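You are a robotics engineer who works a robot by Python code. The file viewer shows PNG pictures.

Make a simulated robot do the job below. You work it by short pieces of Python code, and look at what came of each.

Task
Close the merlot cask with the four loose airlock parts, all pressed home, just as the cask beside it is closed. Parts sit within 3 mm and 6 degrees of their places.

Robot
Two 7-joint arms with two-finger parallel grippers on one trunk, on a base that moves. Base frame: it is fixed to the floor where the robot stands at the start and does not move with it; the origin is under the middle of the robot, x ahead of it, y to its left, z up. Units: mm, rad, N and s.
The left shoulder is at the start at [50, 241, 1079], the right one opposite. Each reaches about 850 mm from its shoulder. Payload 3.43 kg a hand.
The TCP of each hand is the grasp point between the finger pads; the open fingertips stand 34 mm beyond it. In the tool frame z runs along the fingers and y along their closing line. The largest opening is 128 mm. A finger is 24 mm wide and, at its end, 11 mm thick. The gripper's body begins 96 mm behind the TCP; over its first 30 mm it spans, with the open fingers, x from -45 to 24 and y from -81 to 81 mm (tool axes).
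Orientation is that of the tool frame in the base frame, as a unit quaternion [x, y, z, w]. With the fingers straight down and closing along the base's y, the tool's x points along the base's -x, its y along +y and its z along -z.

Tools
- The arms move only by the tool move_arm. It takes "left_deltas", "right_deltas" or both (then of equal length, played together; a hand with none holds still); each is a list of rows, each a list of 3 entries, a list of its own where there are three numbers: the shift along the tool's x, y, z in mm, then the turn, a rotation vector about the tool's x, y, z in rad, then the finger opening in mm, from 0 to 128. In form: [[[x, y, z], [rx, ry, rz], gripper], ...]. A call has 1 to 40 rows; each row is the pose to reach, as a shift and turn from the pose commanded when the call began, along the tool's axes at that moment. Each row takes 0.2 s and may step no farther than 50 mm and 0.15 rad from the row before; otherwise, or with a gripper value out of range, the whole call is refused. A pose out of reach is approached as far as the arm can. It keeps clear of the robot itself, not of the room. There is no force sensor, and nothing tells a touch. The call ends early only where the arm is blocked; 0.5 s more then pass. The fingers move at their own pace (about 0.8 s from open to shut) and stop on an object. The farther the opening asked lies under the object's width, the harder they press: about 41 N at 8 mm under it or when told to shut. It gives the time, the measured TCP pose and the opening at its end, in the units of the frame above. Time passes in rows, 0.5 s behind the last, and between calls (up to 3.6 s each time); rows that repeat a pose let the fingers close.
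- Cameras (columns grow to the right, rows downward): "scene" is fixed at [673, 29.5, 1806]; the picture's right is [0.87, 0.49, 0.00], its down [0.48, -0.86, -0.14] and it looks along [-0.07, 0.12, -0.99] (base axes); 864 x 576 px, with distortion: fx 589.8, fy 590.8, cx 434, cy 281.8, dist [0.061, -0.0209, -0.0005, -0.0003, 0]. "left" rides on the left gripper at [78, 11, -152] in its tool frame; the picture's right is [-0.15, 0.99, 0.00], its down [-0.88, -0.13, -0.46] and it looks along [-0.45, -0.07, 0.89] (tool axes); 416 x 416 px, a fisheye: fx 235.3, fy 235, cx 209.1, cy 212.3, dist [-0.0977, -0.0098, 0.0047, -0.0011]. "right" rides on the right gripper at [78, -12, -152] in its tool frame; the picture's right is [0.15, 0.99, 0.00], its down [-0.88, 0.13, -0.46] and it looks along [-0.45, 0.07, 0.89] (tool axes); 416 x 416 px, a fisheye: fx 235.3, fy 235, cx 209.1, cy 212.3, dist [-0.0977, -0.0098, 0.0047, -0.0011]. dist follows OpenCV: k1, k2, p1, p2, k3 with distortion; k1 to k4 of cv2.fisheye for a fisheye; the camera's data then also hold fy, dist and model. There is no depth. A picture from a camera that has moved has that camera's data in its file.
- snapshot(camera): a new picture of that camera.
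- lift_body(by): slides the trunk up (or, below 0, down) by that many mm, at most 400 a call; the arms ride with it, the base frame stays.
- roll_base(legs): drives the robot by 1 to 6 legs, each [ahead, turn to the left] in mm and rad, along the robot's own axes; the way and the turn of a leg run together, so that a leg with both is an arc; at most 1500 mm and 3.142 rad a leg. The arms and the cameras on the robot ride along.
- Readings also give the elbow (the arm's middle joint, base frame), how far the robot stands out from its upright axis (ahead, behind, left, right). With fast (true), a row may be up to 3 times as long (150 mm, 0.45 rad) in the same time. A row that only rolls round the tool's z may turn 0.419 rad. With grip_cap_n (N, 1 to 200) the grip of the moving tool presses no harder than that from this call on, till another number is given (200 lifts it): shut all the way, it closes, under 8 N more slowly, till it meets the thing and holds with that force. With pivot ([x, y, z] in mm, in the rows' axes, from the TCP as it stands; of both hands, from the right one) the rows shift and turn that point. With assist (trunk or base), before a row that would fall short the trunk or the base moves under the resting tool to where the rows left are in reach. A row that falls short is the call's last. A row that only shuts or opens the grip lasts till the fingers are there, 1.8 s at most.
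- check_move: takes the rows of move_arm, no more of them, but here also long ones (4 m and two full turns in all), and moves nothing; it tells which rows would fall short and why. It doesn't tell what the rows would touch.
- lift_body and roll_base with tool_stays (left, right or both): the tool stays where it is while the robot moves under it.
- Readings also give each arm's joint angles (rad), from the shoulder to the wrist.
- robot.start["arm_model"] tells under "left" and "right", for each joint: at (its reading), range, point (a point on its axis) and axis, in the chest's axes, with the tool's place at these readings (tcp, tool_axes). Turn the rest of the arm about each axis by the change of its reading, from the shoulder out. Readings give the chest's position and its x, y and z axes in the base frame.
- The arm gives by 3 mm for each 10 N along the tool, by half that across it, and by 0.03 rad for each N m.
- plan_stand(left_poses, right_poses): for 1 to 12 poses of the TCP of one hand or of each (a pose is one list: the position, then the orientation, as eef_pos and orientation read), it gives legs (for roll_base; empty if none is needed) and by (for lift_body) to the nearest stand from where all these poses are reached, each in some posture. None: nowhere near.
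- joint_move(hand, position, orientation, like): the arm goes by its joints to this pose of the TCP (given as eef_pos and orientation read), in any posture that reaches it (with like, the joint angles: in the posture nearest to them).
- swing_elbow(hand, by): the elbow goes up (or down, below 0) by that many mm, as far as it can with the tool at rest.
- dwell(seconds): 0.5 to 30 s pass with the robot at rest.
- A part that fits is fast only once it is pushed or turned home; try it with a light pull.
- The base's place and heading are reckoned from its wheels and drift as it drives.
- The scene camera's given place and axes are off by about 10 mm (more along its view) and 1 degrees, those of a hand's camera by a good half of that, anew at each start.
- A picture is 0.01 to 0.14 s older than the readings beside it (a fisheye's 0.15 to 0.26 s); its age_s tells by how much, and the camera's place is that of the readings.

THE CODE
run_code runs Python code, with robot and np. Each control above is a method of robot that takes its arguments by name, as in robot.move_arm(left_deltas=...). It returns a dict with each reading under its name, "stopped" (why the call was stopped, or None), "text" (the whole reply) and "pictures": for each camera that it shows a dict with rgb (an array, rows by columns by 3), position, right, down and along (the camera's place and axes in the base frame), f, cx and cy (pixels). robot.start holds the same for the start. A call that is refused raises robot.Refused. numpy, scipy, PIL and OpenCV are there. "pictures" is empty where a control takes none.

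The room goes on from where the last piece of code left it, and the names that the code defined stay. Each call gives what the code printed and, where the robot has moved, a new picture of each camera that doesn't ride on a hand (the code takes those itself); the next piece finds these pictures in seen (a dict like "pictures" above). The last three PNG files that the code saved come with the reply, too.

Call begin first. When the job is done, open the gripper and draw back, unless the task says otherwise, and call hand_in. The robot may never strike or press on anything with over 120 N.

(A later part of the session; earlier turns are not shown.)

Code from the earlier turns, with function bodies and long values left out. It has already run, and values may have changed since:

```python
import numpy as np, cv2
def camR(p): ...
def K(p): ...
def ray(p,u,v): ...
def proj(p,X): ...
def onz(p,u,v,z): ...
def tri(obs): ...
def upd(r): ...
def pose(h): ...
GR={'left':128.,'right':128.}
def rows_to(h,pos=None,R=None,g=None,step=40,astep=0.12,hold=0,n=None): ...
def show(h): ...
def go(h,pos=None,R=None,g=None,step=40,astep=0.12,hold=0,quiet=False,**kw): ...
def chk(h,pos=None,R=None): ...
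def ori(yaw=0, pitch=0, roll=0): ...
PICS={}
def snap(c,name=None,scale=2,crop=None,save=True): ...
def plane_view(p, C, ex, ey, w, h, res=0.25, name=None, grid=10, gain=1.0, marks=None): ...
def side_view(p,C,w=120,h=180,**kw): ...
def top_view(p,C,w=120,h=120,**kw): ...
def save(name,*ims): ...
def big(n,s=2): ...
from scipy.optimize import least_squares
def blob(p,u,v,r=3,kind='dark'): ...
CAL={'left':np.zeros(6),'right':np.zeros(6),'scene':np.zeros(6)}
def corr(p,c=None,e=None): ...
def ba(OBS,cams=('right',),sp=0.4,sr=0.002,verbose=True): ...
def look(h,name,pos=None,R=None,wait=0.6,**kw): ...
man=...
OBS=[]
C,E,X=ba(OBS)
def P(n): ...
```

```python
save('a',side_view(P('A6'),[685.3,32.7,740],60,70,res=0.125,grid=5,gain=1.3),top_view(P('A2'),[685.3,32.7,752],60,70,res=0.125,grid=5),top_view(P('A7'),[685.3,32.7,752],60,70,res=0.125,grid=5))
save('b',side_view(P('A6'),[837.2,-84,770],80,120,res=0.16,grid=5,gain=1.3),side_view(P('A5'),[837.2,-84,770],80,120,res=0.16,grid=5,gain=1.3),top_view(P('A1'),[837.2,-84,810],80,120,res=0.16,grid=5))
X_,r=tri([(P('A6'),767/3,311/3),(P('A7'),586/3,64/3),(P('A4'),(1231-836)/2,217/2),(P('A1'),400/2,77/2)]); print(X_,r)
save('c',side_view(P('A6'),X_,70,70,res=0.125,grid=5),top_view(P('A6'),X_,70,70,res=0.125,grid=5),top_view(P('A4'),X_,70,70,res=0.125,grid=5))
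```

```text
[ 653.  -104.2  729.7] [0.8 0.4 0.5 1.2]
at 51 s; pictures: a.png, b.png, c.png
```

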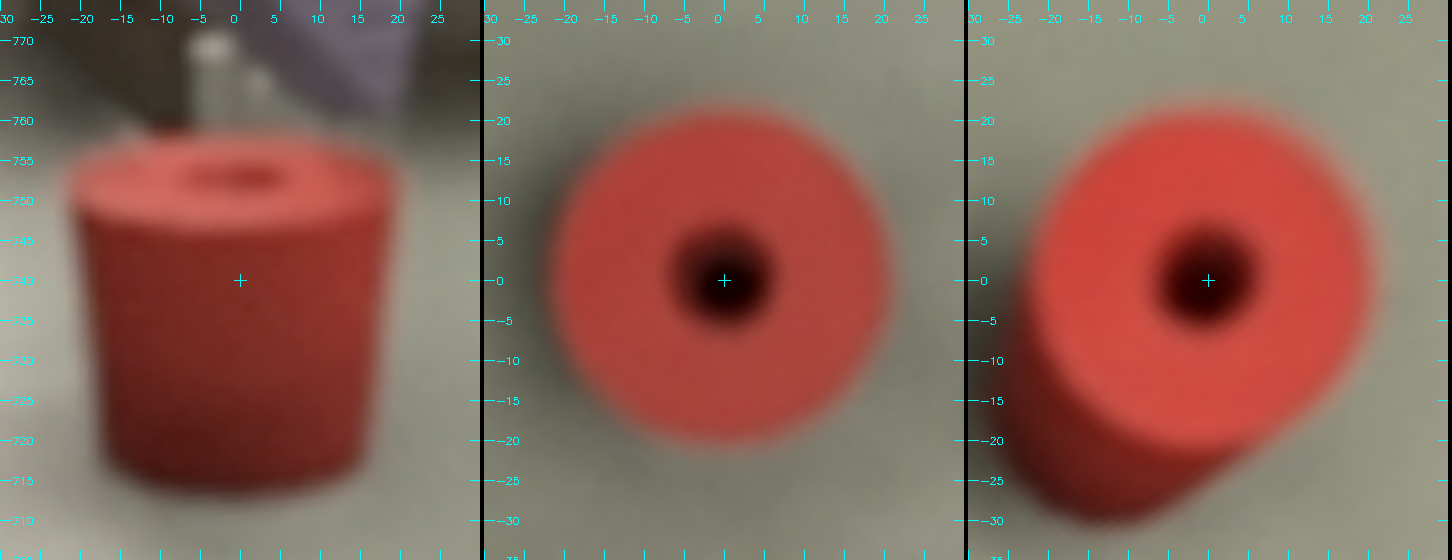

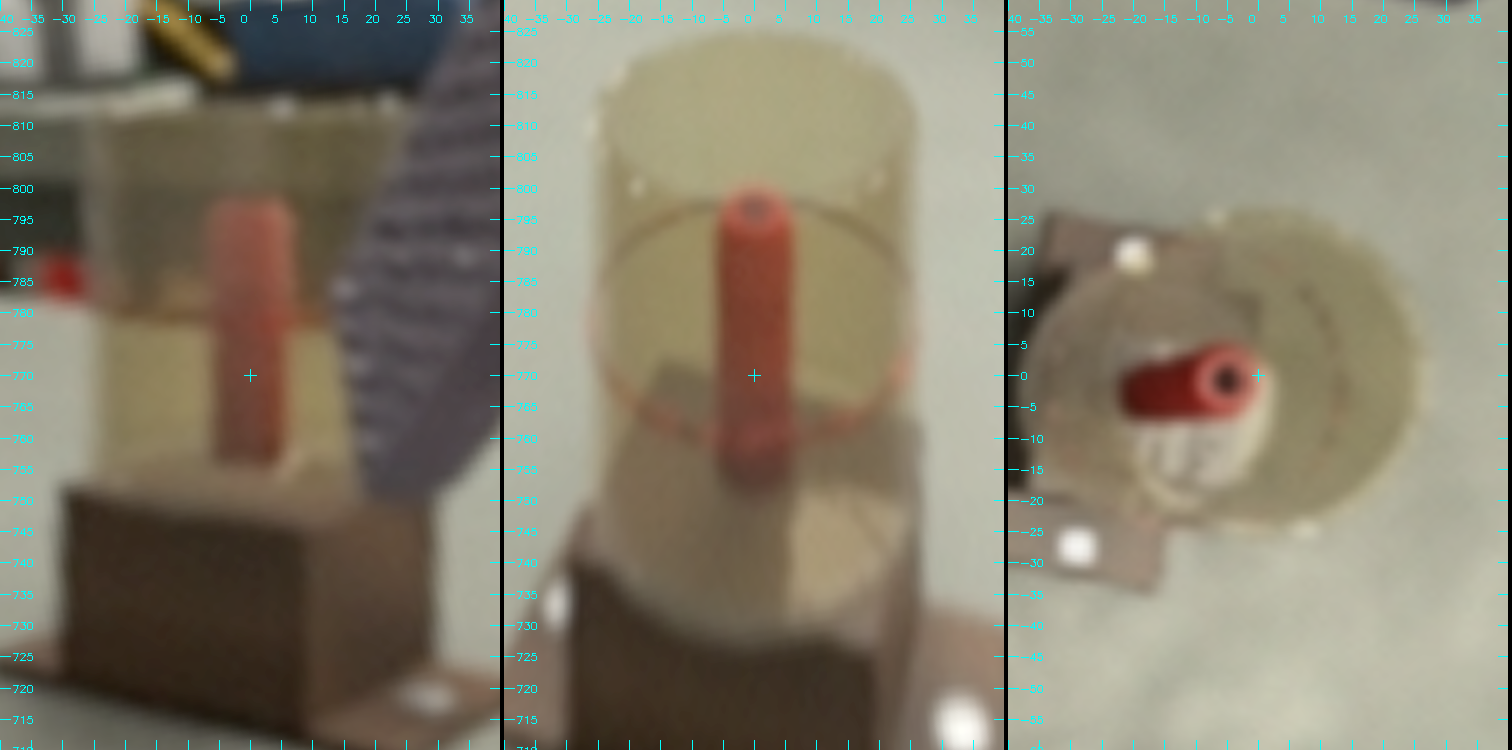

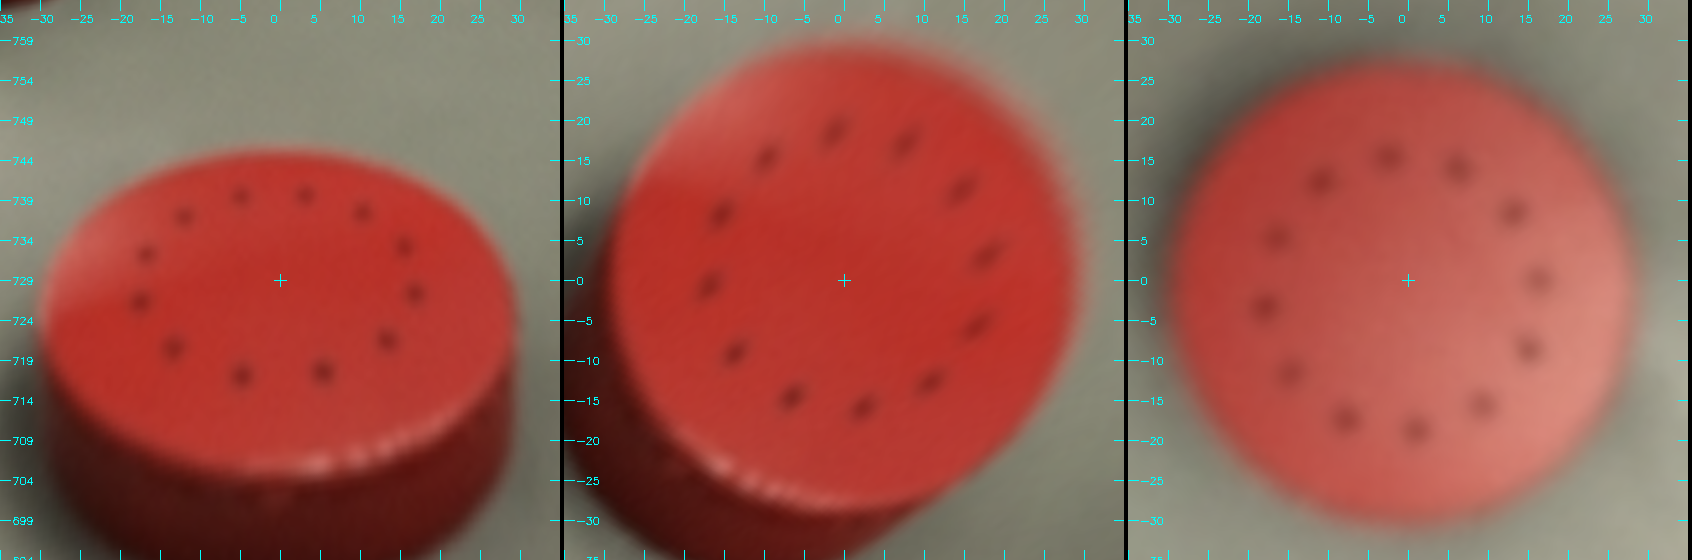

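```python
look('left','B1',[860,330,1130],ori(-12,0))
look('left','B2',[800,330,1100],ori(-65,0))
look('left','B3',[830,330,1110],ori(25,10))
chk('left',[830,440,1060],ori(0,60))
save('a',big('B1'),big('B2')); save('b',big('B3'))
```

```text
left t 52.0 p [ 859.8  330.8 1131.5] z [-0.002, 0.0, -1.0] y [0.209, 0.978, -0.0] w 127.9 q [2.306, 0.379, -1.819, 1.269, -0.929, 1.817, -2.272] elb [713.2, 578.2, 1285.4] chest [377.9, 298.3, 1089.1] stop None
left t 54.5 p [ 799.6  328.5 1101.6] z [-0.0, -0.004, -1.0] y [0.907, 0.421, -0.002] w 127.9 q [2.238, 0.494, -1.653, 1.6, -0.972, 1.782, -2.934] elb [719.6, 607.9, 1266.3] chest [378.4, 298.8, 1089.2] stop None
left t 58.4 p [ 830.1  330.4 1109.7] z [0.163, 0.075, -0.984] y [-0.425, 0.905, -0.001] w 127.9 q [2.459, 0.403, -1.939, 1.585, -0.951, 1.635, -1.471] elb [683.1, 590.8, 1312.0] chest [378.4, 299.0, 1090.1] stop None
left hand would fall short: row 9 (row 9: joint 4 at its end (1 is at the shoulder); short by 16.0 mm and 0.105 rad; the last pose is in reach with the trunk moved by -100.0 mm; with assist the robot looks for a place from which the rows are in reach)
at 59 s; pictures: scene, a.png, b.png
```

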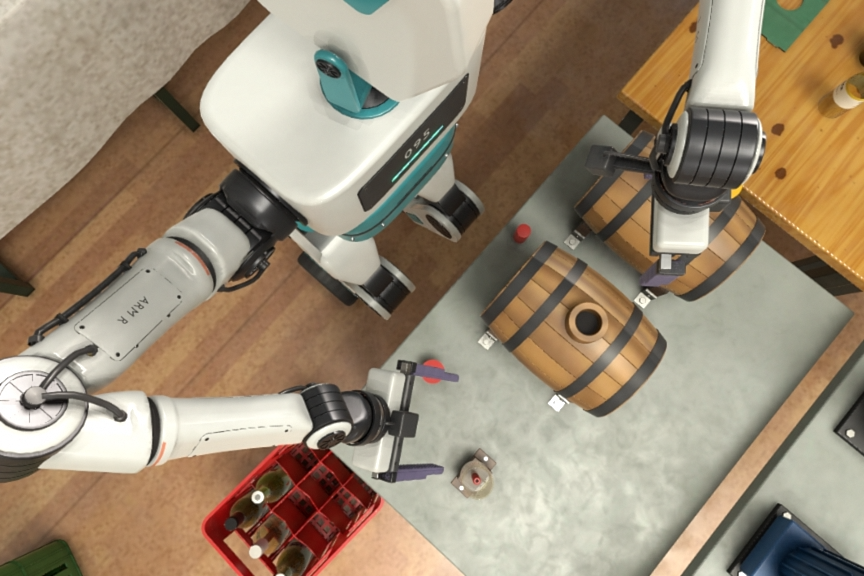

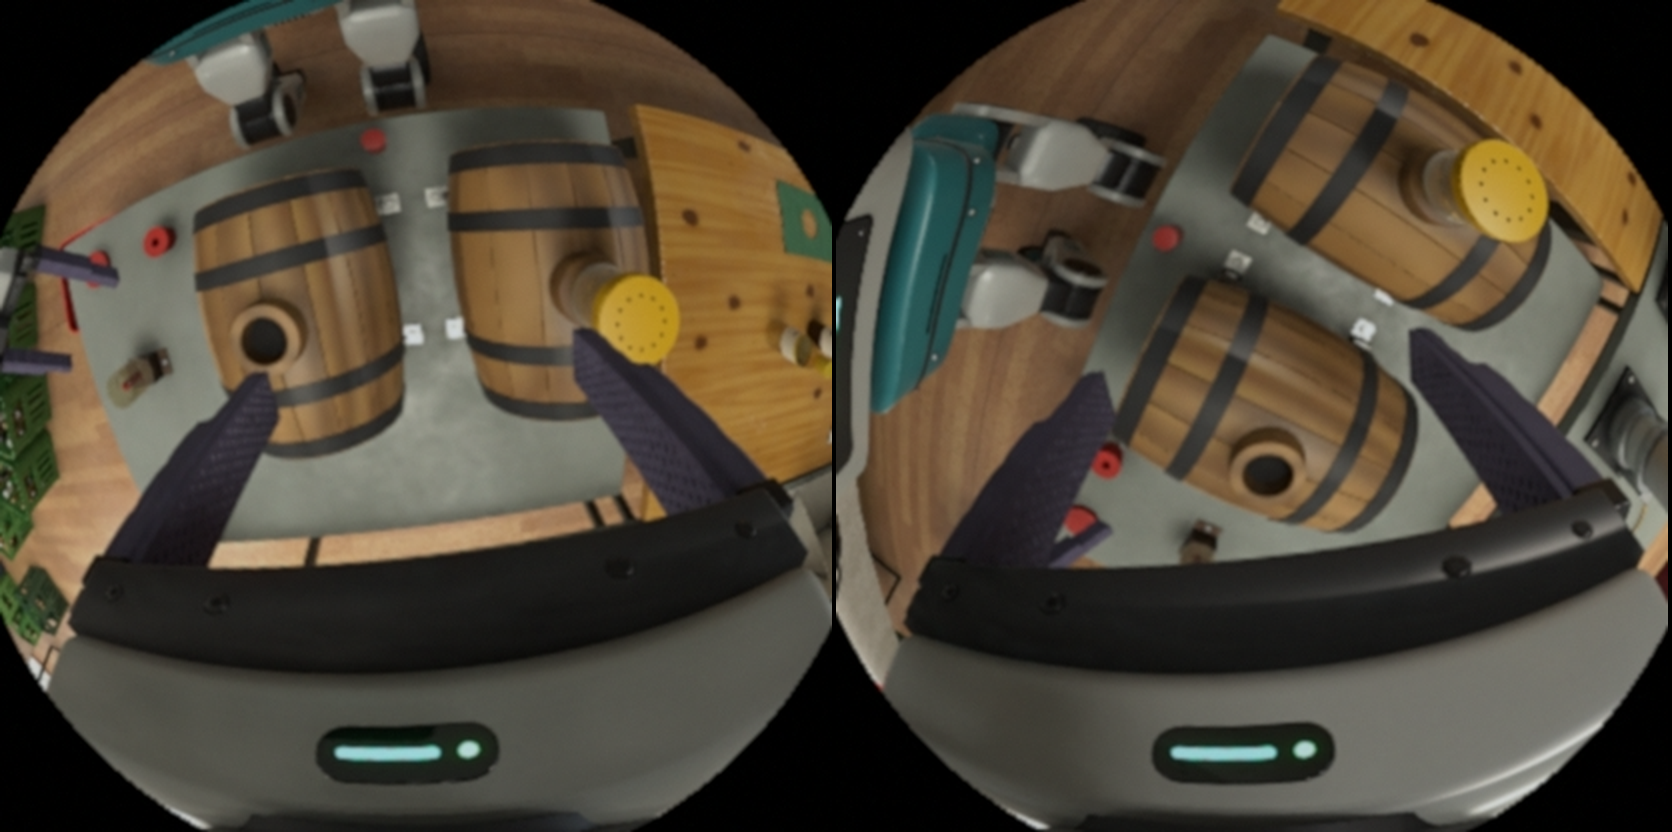

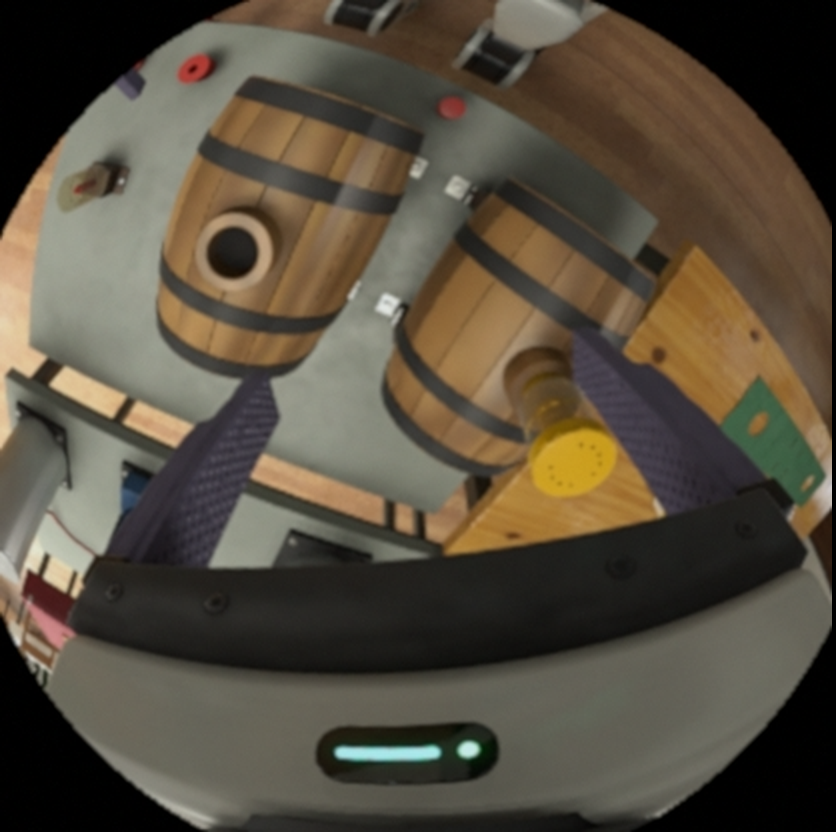

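```python
go('left',[810,330,1130],ori(-20,10),g=0)
chk('left',[830,320,1100],ori(-50,45))
look('left','B4',[830,320,1100],ori(-50,45))
chk('left',[840,320,1020],ori(-50,62))
look('left','B5',[840,320,1020],ori(-50,62))
save('a',big('B4',3)); save('b',big('B5',3))
```

```text
left t 60.9 p [ 810.8  328.1 1129.4] z [0.162, -0.057, -0.985] y [0.342, 0.94, 0.002] w 0.1 q [2.395, 0.522, -1.744, 1.653, -0.988, 1.669, -2.175] elb [689.7, 625.8, 1292.6] chest [379.3, 298.9, 1089.7] stop None
every row is in reach
left t 62.8 p [ 829.3  321.5 1100.5] z [0.459, -0.547, -0.7] y [0.767, 0.641, 0.002] w 0.1 q [2.278, 0.988, -1.689, 2.204, -1.429, 1.059, -2.491] elb [665.3, 742.5, 1210.8] chest [379.3, 298.9, 1089.8] stop None
every row is in reach
left t 64.4 p [ 838.9  318.9 1019.8] z [0.566, -0.674, -0.475] y [0.763, 0.646, -0.006] w 0.1 q [1.97, 1.176, -1.813, 2.468, -2.213, 0.728, -2.135] elb [655.4, 773.2, 1138.0] chest [379.2, 298.8, 1089.9] stop None
at 65 s; pictures: scene, a.png, b.png
```

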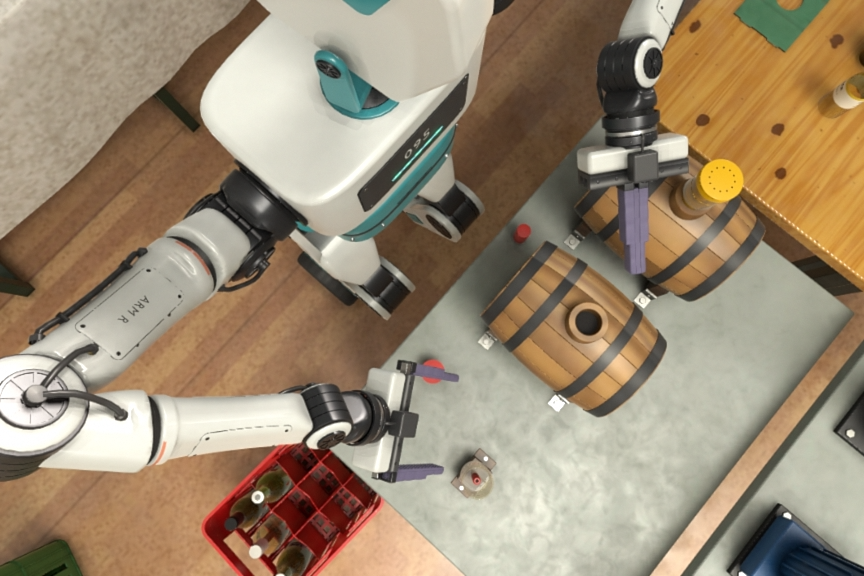

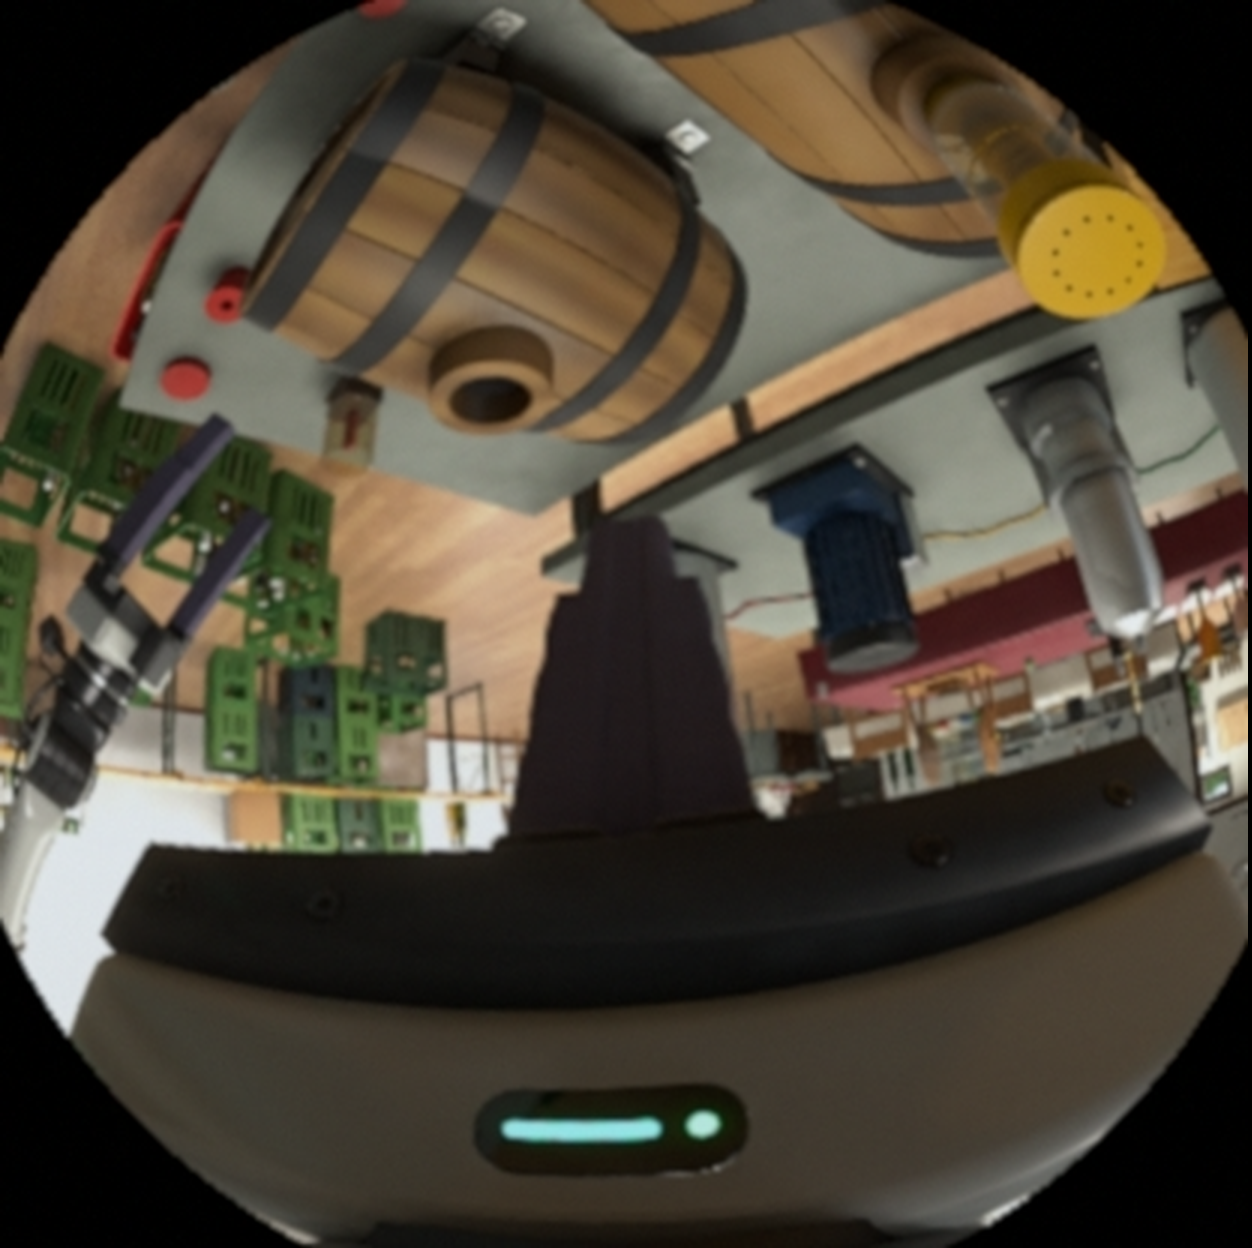

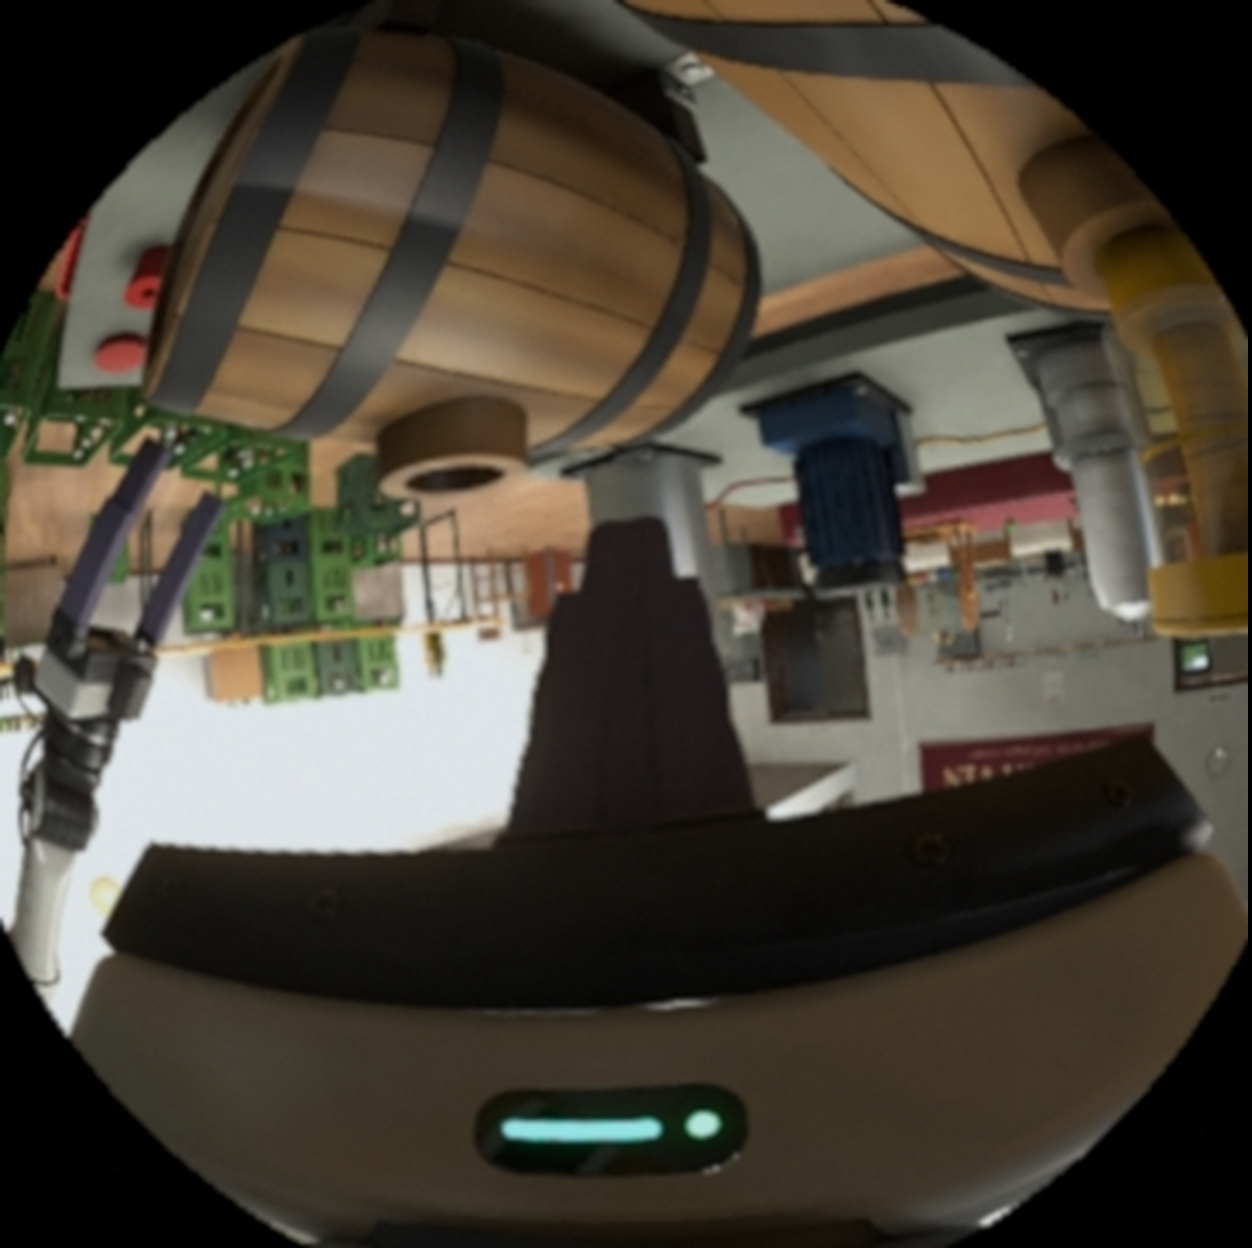

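```python
go('left',[810,350,1120],ori(-45,40))
look('left','B6',[740,420,1120],ori(-30,0),g=128)
go('right',[760,-20,1060],ori(-12,0))
look('right','A8',[850,205,1040],ori(-12,0))
look('right','A9',[860,180,1030],ori(-60,0))
look('right','A10',[850,170,1060],ori(20,35))
save('a',big('B6'),big('A8')); save('b',big('A9'),big('A10'))
```

```text
left t 66.3 p [ 810.9  349.2 1119.9] z [0.459, -0.452, -0.765] y [0.709, 0.705, 0.008] w 0.1 q [2.363, 0.986, -1.646, 2.183, -1.309, 1.241, -2.447] elb [656.6, 743.1, 1225.6] chest [378.5, 298.9, 1089.6] stop None
left t 68.2 p [ 739.3  422.  1121.3] z [0.0, -0.006, -1.0] y [0.495, 0.869, -0.005] w 127.9 q [2.463, 0.796, -1.73, 1.897, -0.82, 1.819, -2.314] elb [660.0, 699.7, 1267.8] chest [379.3, 298.8, 1089.2] stop None
right t 70.7 p [ 760.9  -19.1 1060.5] z [0.0, 0.002, -1.0] y [0.211, 0.978, 0.002] w 128.1 q [-0.471, 2.564, 0.674, 1.672, -0.731, 1.443, -2.508] elb [482.3, -129.9, 1319.8] chest [379.2, 298.7, 1089.2] stop None
right t 72.0 p [ 791.    60.7 1055.5] z [0.002, -0.0, -1.0] y [0.211, 0.978, 0.0] w 128.1 q [-1.105, 2.562, 1.571, 1.581, -1.173, 1.813, -2.075] elb [588.7, -144.3, 1207.4] chest [378.5, 298.9, 1088.7] stop None
right t 73.1 p [ 792.8   62.  1055.1] z [0.001, 0.006, -1.0] y [0.223, 0.975, 0.006] w 128.1 q [-1.131, 2.562, 1.6, 1.576, -1.187, 1.827, -2.059] elb [589.5, -145.6, 1208.3] chest [378.9, 299.6, 1089.8] stop None
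right t 75.6 p [ 849.   165.4 1056.7] z [0.537, 0.196, -0.82] y [-0.343, 0.939, -0.0] w 128.1 q [-1.065, 2.557, 1.525, 1.918, -1.545, 1.225, -2.285] elb [581.3, -144.6, 1217.5] chest [378.8, 299.4, 1089.4] stop None
at 76 s; pictures: scene, a.png, b.png
```

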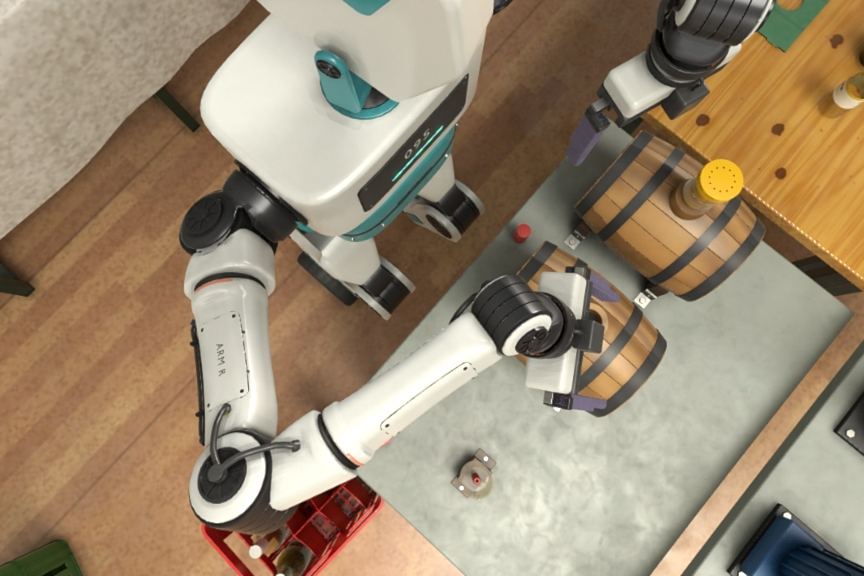

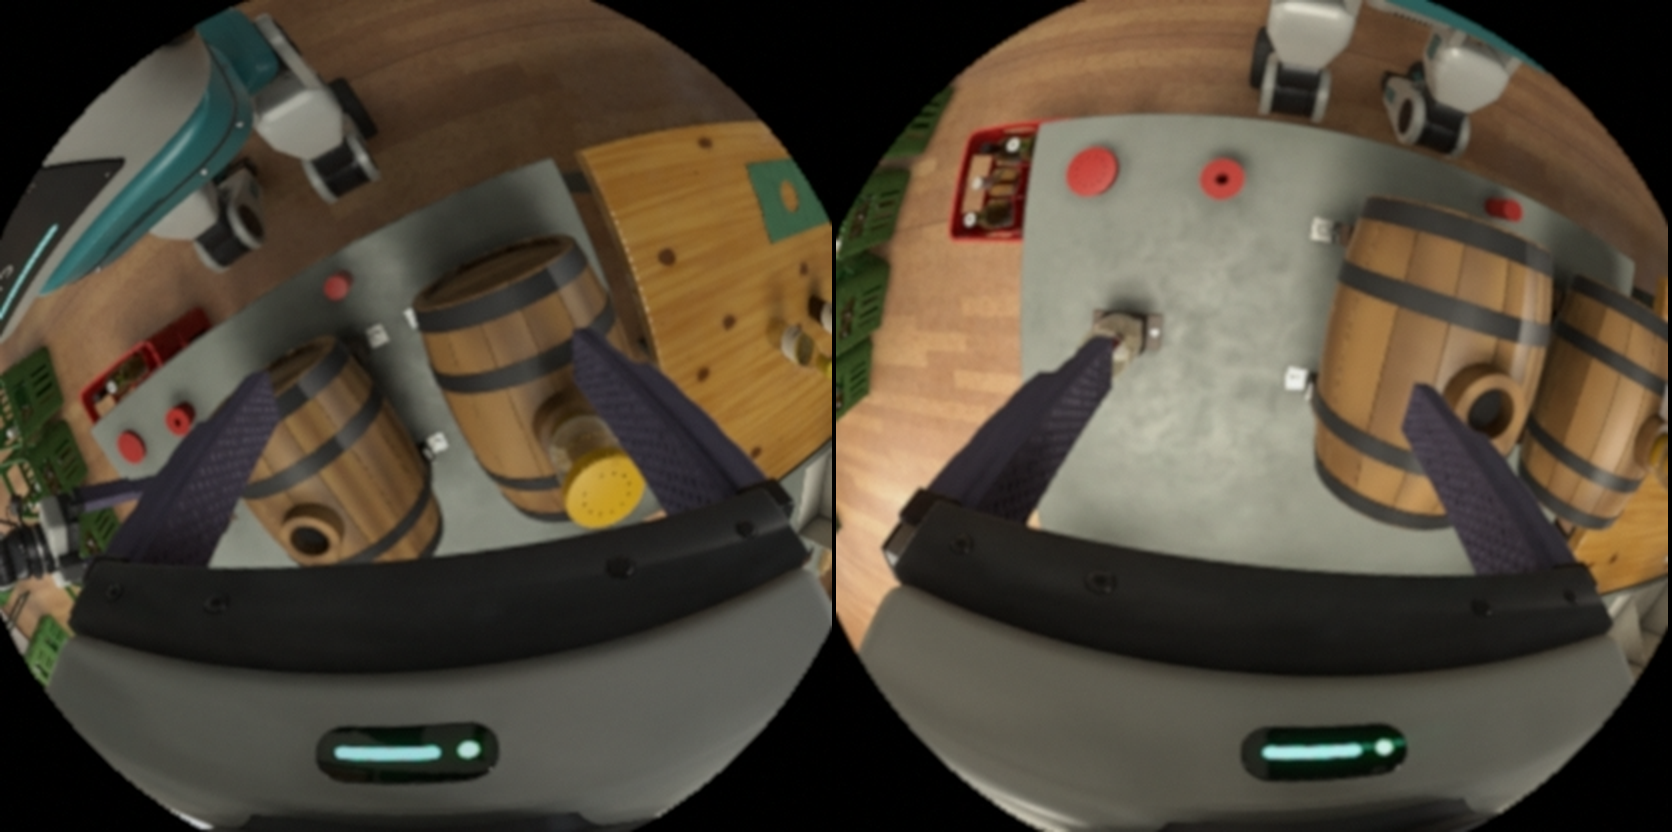

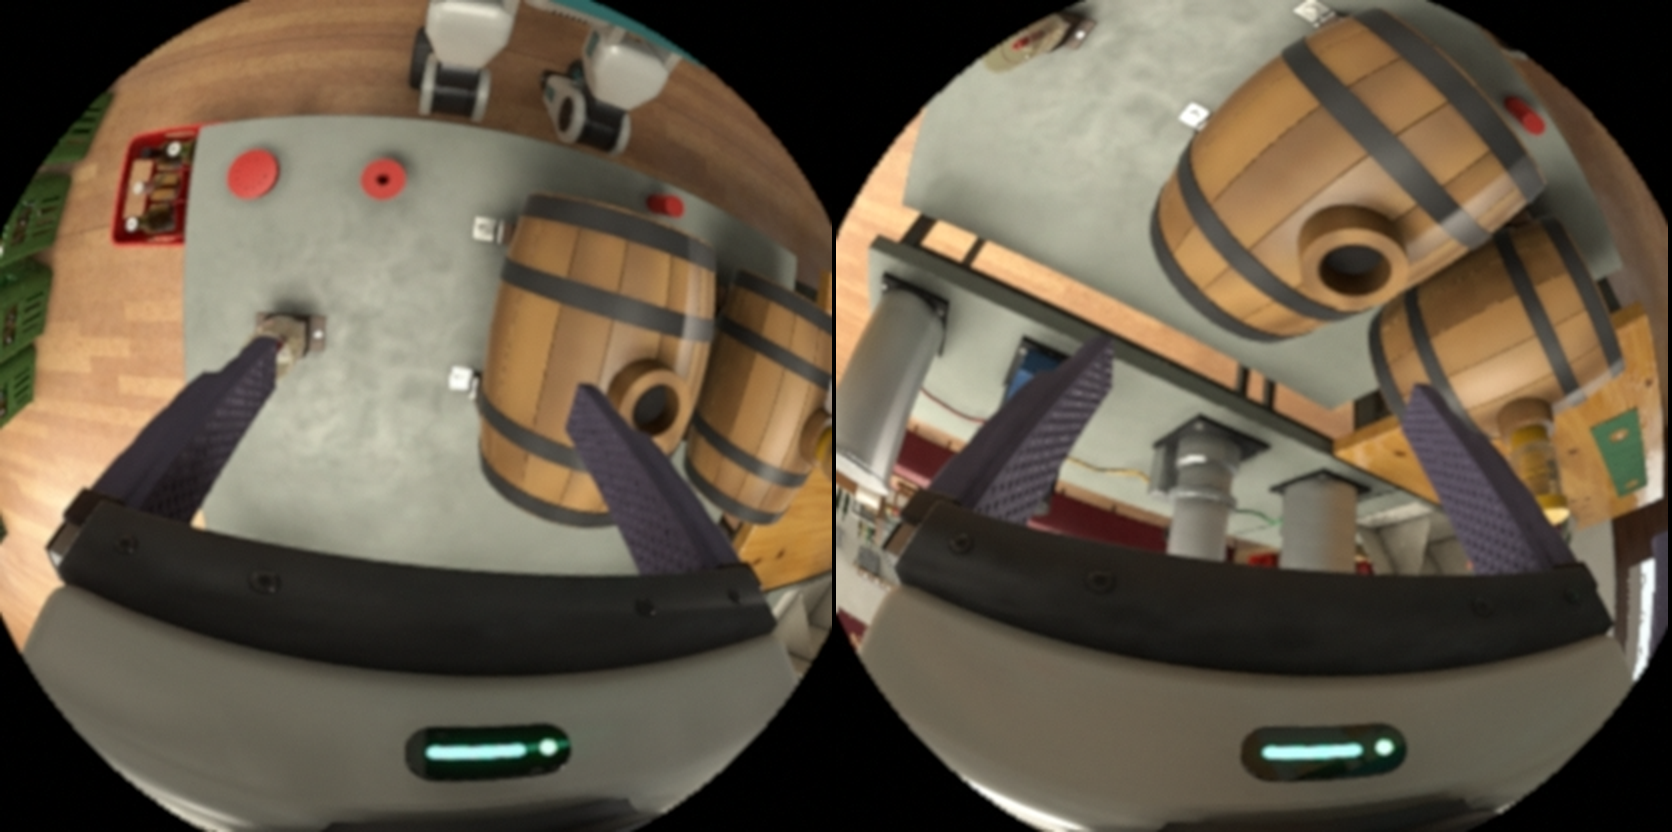

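```python
go('right',[740,-150,1060],ori(-12,0))
try:
    r=upd(robot.joint_move(hand='right',position=[740,-150,1060],orientation=list(ori(-12,0).as_quat()),like=[2.2,0.8,-1.7,1.6,-1.0,1.8,-2.3])); show('right')
except robot.Refused as e: print(e)
```

```text
right t 78.4 p [ 738.9 -147.  1061.2] z [0.0, 0.004, -1.0] y [0.211, 0.978, 0.004] w 128.1 q [-0.744, 2.135, 1.093, 1.573, -1.152, 1.812, -2.616] elb [455.6, -216.7, 1217.9] chest [379.0, 297.7, 1089.8] stop None
right t 84.4 p [ 740.1 -149.8 1059.6] z [0.002, 0.004, -1.0] y [0.211, 0.978, 0.004] w 128.1 q [2.26, 1.037, -1.855, 1.564, -1.223, 1.881, -2.594] elb [465.6, -224.5, 1197.4] chest [378.8, 297.7, 1089.5] stop None
at 84 s; pictures: scene
```

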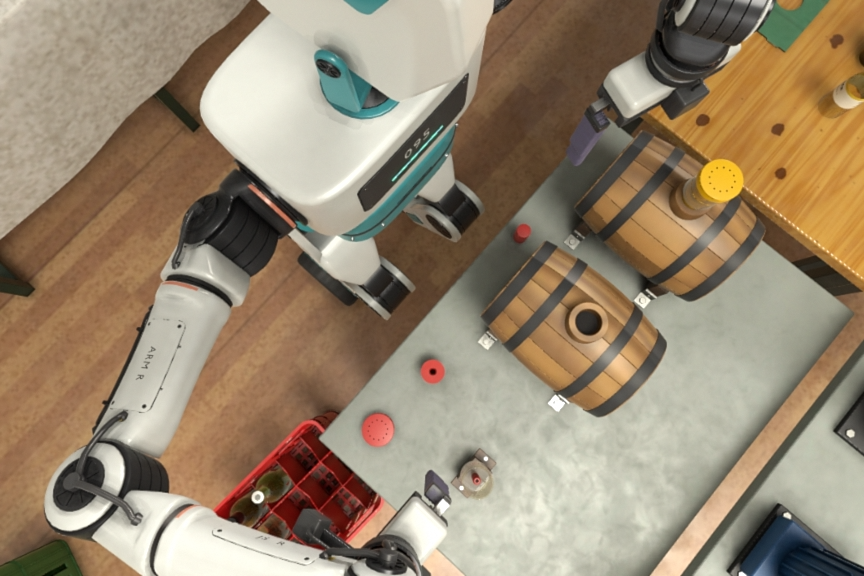

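```python
def go(h,pos=None,R=None,g=None,step=40,astep=0.12,hold=0,quiet=False,**kw):
    rows=rows_to(h,pos,R,g,step,astep,hold)
    if len(rows)>1 or pos is not None:
        c=robot.check_move(**{h+'_deltas':rows})['text']
        if 'every row is in reach' not in c: raise Exception(c)
    if g is not None: GR[h]=float(g)
    r=upd(robot.move_arm(**{h+'_deltas':rows},**kw))
    if not quiet: show(h)
    if r['stopped']: print('STOPPED',r['text']); raise Exception('stopped')
    return r
look('right','A11',[850,205,1030],ori(-12,0))
look('right','A12',[860,190,1030],ori(-70,0))
look('right','A13',[850,205,1030],ori(30,0))
save('a',big('A11'),big('A12')); save('b',big('A13'))
```

```text
right t 86.8 p [ 851.   206.  1029.5] z [-0.005, -0.006, -1.0] y [0.205, 0.979, -0.006] w 128.1 q [2.082, 0.093, -1.773, 1.203, -1.045, 1.632, -2.063] elb [645.8, -7.4, 1238.6] chest [378.8, 297.6, 1089.8] stop None
right t 89.6 p [ 858.   189.9 1030.2] z [0.0, 0.0, -1.0] y [0.941, 0.339, 0.0] w 128.1 q [2.152, 0.106, -1.906, 1.199, -0.942, 1.564, -1.126] elb [633.5, -10.8, 1254.9] chest [378.9, 297.7, 1090.3] stop None
right t 93.5 p [ 849.9  204.9 1029.9] z [-0.005, -0.003, -1.0] y [-0.504, 0.864, -0.0] w 128.1 q [2.03, 0.11, -1.688, 1.21, -1.121, 1.679, -2.772] elb [651.5, -19.3, 1224.8] chest [378.9, 297.7, 1089.3] stop None
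at 94 s; pictures: scene, a.png, b.png
```

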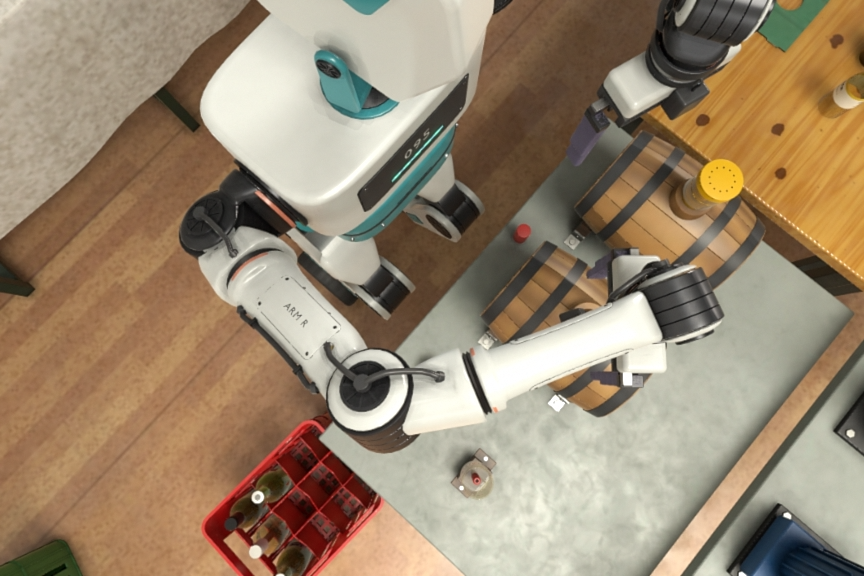

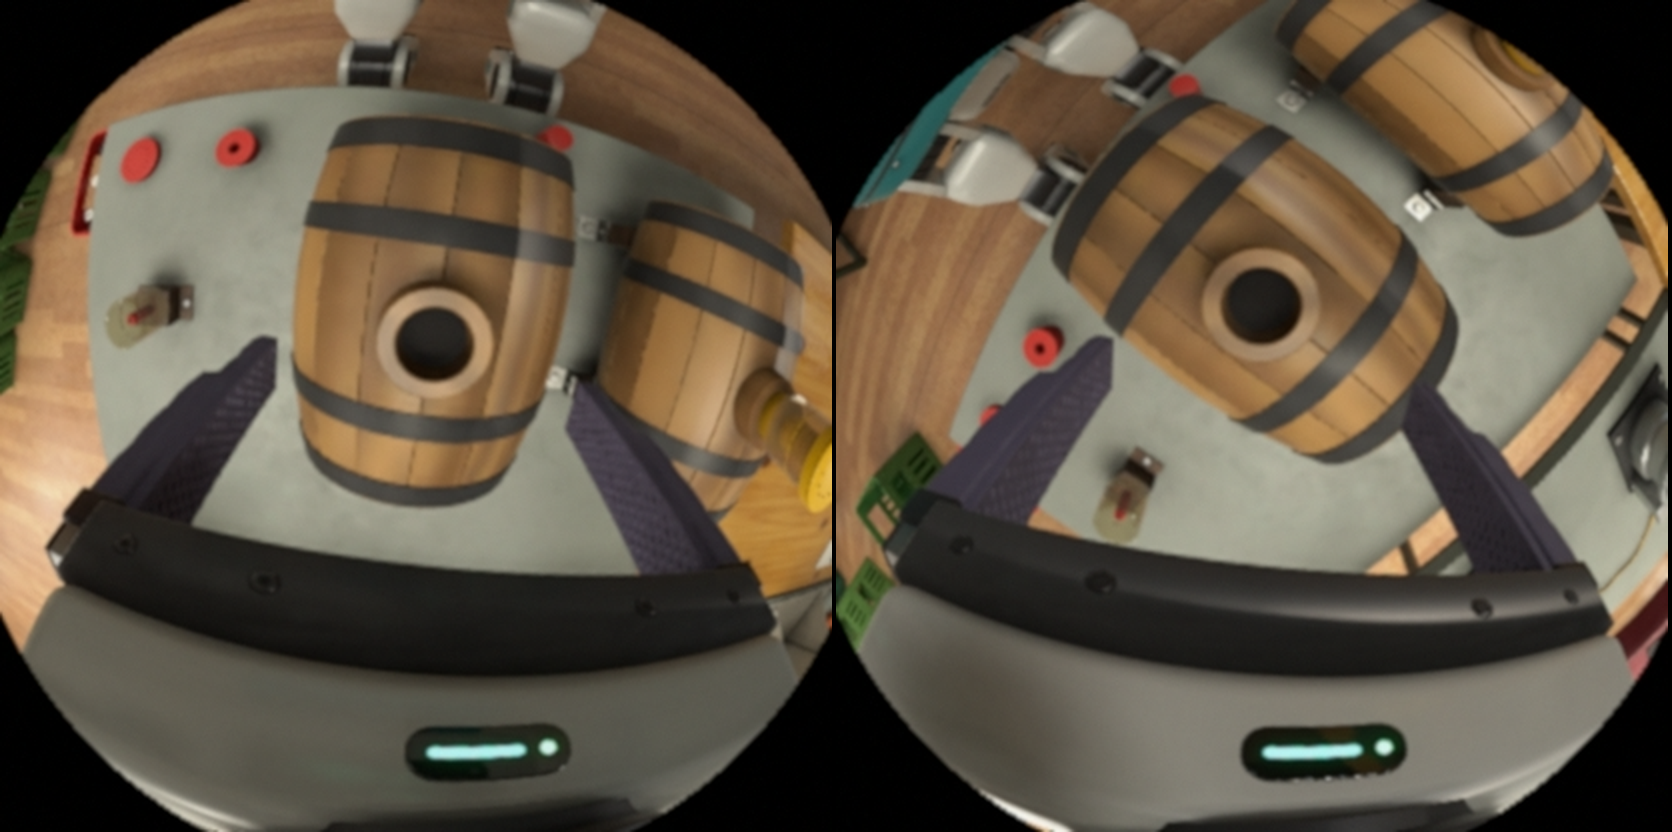

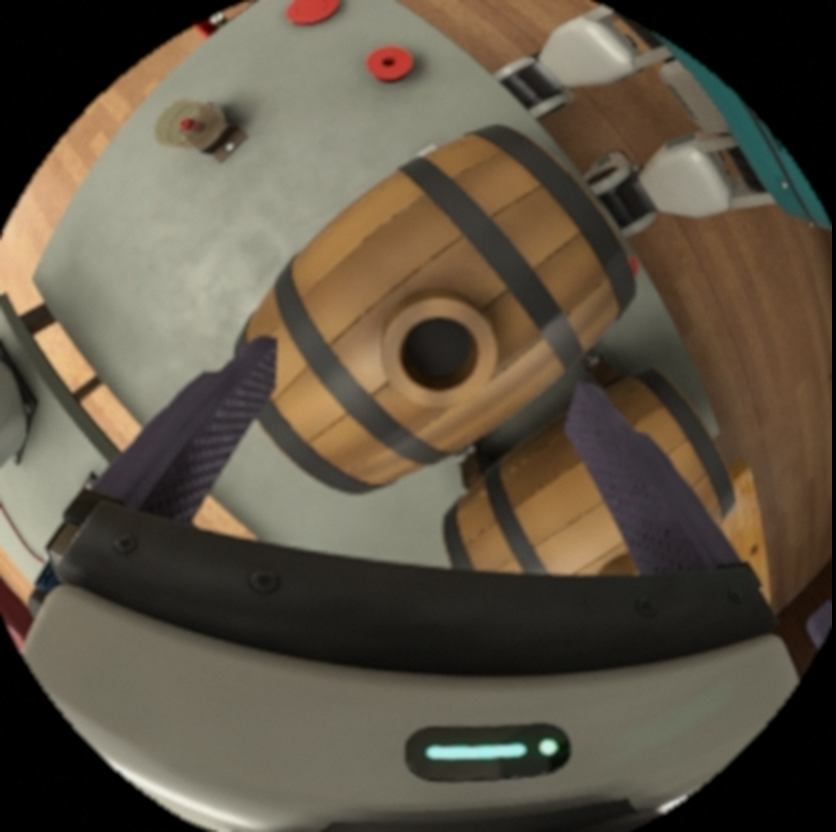

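```python
from scipy.ndimage import map_coordinates
def circ(p,C,r0,dr=3,feat='r',sign=1,angs=None,it=4,fixr=False):
    im=p['rgb'].astype(float)
    f={'r':im[...,0],'red':im[...,0]-im[...,1],'yel':im[...,0]-im[...,2],'g':im[...,1],'b':im[...,2]}[feat]
    C=np.array(C,float).copy(); r=r0
    if angs is None: angs=np.arange(0,360,6)
    a=np.radians(angs); u=np.stack([np.cos(a),np.sin(a),0*a],1)
    for k in range(it):
        t=np.arange(-dr,dr+.01,0.1)
        Xs=C+u[:,None,:]*(r+t)[None,:,None]
        uv=proj(p,Xs.reshape(-1,3)); val=map_coordinates(f,[uv[:,1],uv[:,0]],order=3,mode='nearest').reshape(len(a),-1)
        g=sign*np.gradient(val,axis=1); g=np.clip(g-0.5*g.max(1,keepdims=True),0,None)
        w=g.sum(1); rr=r+(g*t).sum(1)/np.maximum(w,1e-9)
        ok=w>0.25*np.median(w)
        s=least_squares(lambda x:(u[ok,0]*x[0]+u[ok,1]*x[1]+(r if fixr else x[2])-rr[ok]),[0,0,r],loss='cauchy',f_scale=0.3)
        C[:2]+=s.x[:2]; r=r if fixr else s.x[2]
    return C,r,np.median(np.abs(s.fun))
H0={'A8':(1487-836,410,2),'A10':(1354-836,269,2),'A11':(434,343,2),'A12':(1261-836,305,2),'A13':(438,353,2),'B1':(263,341,2),'B2':(1267-836,475,2),'B3':(232,253,2),'B4':(490,398,3),'B5':(455,478,3),'B6':(308,540,2)}
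for n,(U,V,s) in H0.items():
    p=P(n); c=onz(p,(U+.5)/s-.5,(V+.5)/s-.5,955)
    if n!='B5':
        c,r,e=circ(p,c,20,4); u,v=proj(p,c)[0]; print(n,c,round(r,2),round(e,2))
    else: u,v=(U+.5)/s-.5,(V+.5)/s-.5
    OBS.append(('hole',n,u,v))
for n,(U,V,s) in {'B1':(642,319,2),'B2':(1503-836,189,2),'B3':(574,462,2),'B4':(1098,256,3),'B6':(605,493,2)}.items():
    p=P(n); c=onz(p,(U+.5)/s-.5,(V+.5)/s-.5,1045); print(n,c)
    OBS.append(('ref',n,(U+.5)/s-.5,(V+.5)/s-.5))
man={'bung':{'A8':(1221-836,179,2),'A11':(234,148,2),'A12':(1040-836,349,2),'A13':(388,62,2),'B1':(155,242,2),'B2':(1104-836,464,2),'B3':(193,69,2),'B4':(226,305,3),'B6':(177,422,2)},
'tube':{'A13':(187,125,2),'A12':(1122-836,514,2),'A11':(133,319,2)},
'farc':{'A10':(904-836,204,2),'A13':(35,278,2),'B3':(31,343,2),'B4':(538,515,3)},
'corner':{'B4':(122,406,3),'B5':(60,387,3),'B6':(92,429,2),'A8':(1041-836,124,2),'A12':(951-836,441,2)},
'lc':{'B1':(604,111,2),'B2':(1268-836,35,2),'B3':(657,220,2),'B6':(552,159,2),'A11':(753,210,2)},
'br':{'B1':(456,328,2),'B2':(1384-836,297,2),'B3':(388,304,2)},
'bl':{'B1':(413,335,2),'B2':(1363-836,330,2),'B4':(687,138,3),'B6':(437,443,2),'A11':(559,379,2),'A12':(1418-836,207,2)},
'kn':{'B1':(690,217,2),'B2':(1419-836,39,2),'B3':(659,355,2),'B6':(667,257,2)},
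}
for k,d in man.items():
    if k in('br',): continue
    for n,(U,V,s) in d.items():
        u,v=(U+0.5)/s-0.5,(V+0.5)/s-0.5
        if k=='bung': u,v=blob(PICS[n],u,v,2.5,'dark')
        OBS.append((k,n,u,v))
C,E,X=ba(OBS,cams=('right','left'))
for n in E: print(n,E[n][:3],E[n][3:]*1000)
CAL.update(C)
```

```text
A8 [844.9 210.7 955. ] 19.04 0.08
A10 [843.2 208.8 955. ] 18.97 0.1
A11 [844.8 210.4 955. ] 19.33 0.05
A12 [844.8 210.5 955. ] 19.35 0.06
A13 [844.9 209.1 955. ] 19.38 0.05
B1 [836.2 210.9 955. ] 19.49 0.11
B2 [842.9 219.2 955. ] 19.13 0.1
B3 [834.  205.3 955. ] 19.5 0.06
B4 [838.5 225.  955. ] 18.45 0.2
B6 [838.1 214.8 955. ] 18.87 0.17
B1 [ 883.9  460.3 1045. ]
B2 [ 888.3  463.3 1045. ]
B3 [ 876.5  445.7 1045. ]
B4 [ 877.5  465.5 1045. ]
B6 [ 882.3  463.3 1045. ]
right [-3.9  2.5  7.2] [ 0.2  3.1 -5.1] sd [0.7 0.7 0.8] [2.1 2.2 1.8]
left [-1.4  2.2  7.1] [-16.5   3.4  -2.3] sd [1.  1.2 1.1] [2.5 2.3 2.2]
rms 1.2474464545903974 [(('tube', 'A5'), [0.0, -1.3]), (('pc1', 'A6'), [-1.0, 0.1]), (('corner', 'A4'), [-0.9, 0.1]), (('hole', 'B5'), [-1.2, 0.3]), (('hole', 'B6'), [0.0, -0.8]), (('ref', 'B2'), [1.0, -0.3]), (('ref', 'B3'), [1.1, 1.1]), (('farc', 'A13'), [-0.9, -0.0]), (('farc', 'B4'), [-1.2, -0.1]), (('corner', 'A12'), [-0.4, -2.6]), (('lc', 'B1'), [-1.2, 0.3]), (('bl', 'B1'), [3.7, -4.5]), (('bl', 'B4'), [2.4, 9.7]), (('bl', 'B6'), [0.3, 7.9]), (('bl', 'A11'), [-0.4, -1.9]), (('bl', 'A12'), [-8.2, 0.0])]
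b1 [ 830.8 -116.9  724.2] [0.8 0.6 1. ]
b2 [843.6 -51.5 724.2] [1.  0.6 1.7]
bl [913.2 312.1 827.8] [1.2 0.8 3.2]
bung [685.7  32.4 752.7] [0.5 0.5 0.8]
corner [ 568.4 -171.3  717.9] [1.  1.1 2. ]
farc [1138.3 -282.2  719.5] [2.2 1.7 1.6]
hole [845.6 209.6 953.7] [0.4 0.4 0.9]
k1 [ 478.3 -430.3  327.4] [ 5.6  8.8 17.5]
k2 [ 619.6 -564.7  315.5] [ 2.5 11.  15.5]
kn [881.8 665.9 798.5] [1.8 3.1 4.5]
lc [727.1 632.2 711.5] [1.3 3.3 5. ]
pc1 [ 810.4 -118.5  721.3] [0.7 0.6 0.9]
pc2 [825.7 -41.8 720.3] [0.8 0.6 1.1]
ref [ 893.   457.3 1037. ] [1.1 1.  1.3]
tube [838.7 -83.9 793.8] [0.7 0.5 1.2]
A1 [-0.2 -0.1 -0.1] [-0.9  0.1 -0. ]
A10 [ 0.2 -0.2  0.1] [-1.4 -0.7 -1.1]
A11 [-0.1 -0.4  0. ] [-2.1  1.3 -0.4]
A12 [ 0.1 -0.2  0. ] [-2.   0.4 -0.9]
A13 [-0.1  0.   0.2] [-2.9  0.2 -1.2]
A2 [ 0.1 -0.   0.2] [-1.4 -1.8  0.4]
A3 [0.5 0.4 0.1] [ 1.7 -1.8  1.3]
A4 [-0.2  0.2 -0. ] [2.1 3.2 1. ]
A5 [-0.2 -0.2 -0.9] [-0.4  1.6  1.7]
A6 [ 0.2 -0.1 -0.1] [ 0.5  1.1 -0.2]
A7 [ 0.   0.2 -0. ] [ 0.6 -0.6  0.8]
A8 [-0.  -0.1 -0.1] [-0.1  0.2 -0.3]
B1 [-0.1  0.2 -0.7] [2.1 0.6 0.1]
B2 [0.2 0.3 0.5] [ 1.3 -1.9 -1.1]
B3 [0.2 0.8 0.8] [ 0.4 -3.2  0.9]
B4 [-0.1 -0.2 -0.3] [-0.1 -0.5 -2.2]
B5 [-0.4 -0.2  0.2] [-0.5  0.2 -0.8]
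B6 [-0.2 -0.  -0.2] [-0.5  1.2  1.8]
at 94 s; pictures: none, as the robot has not moved
```

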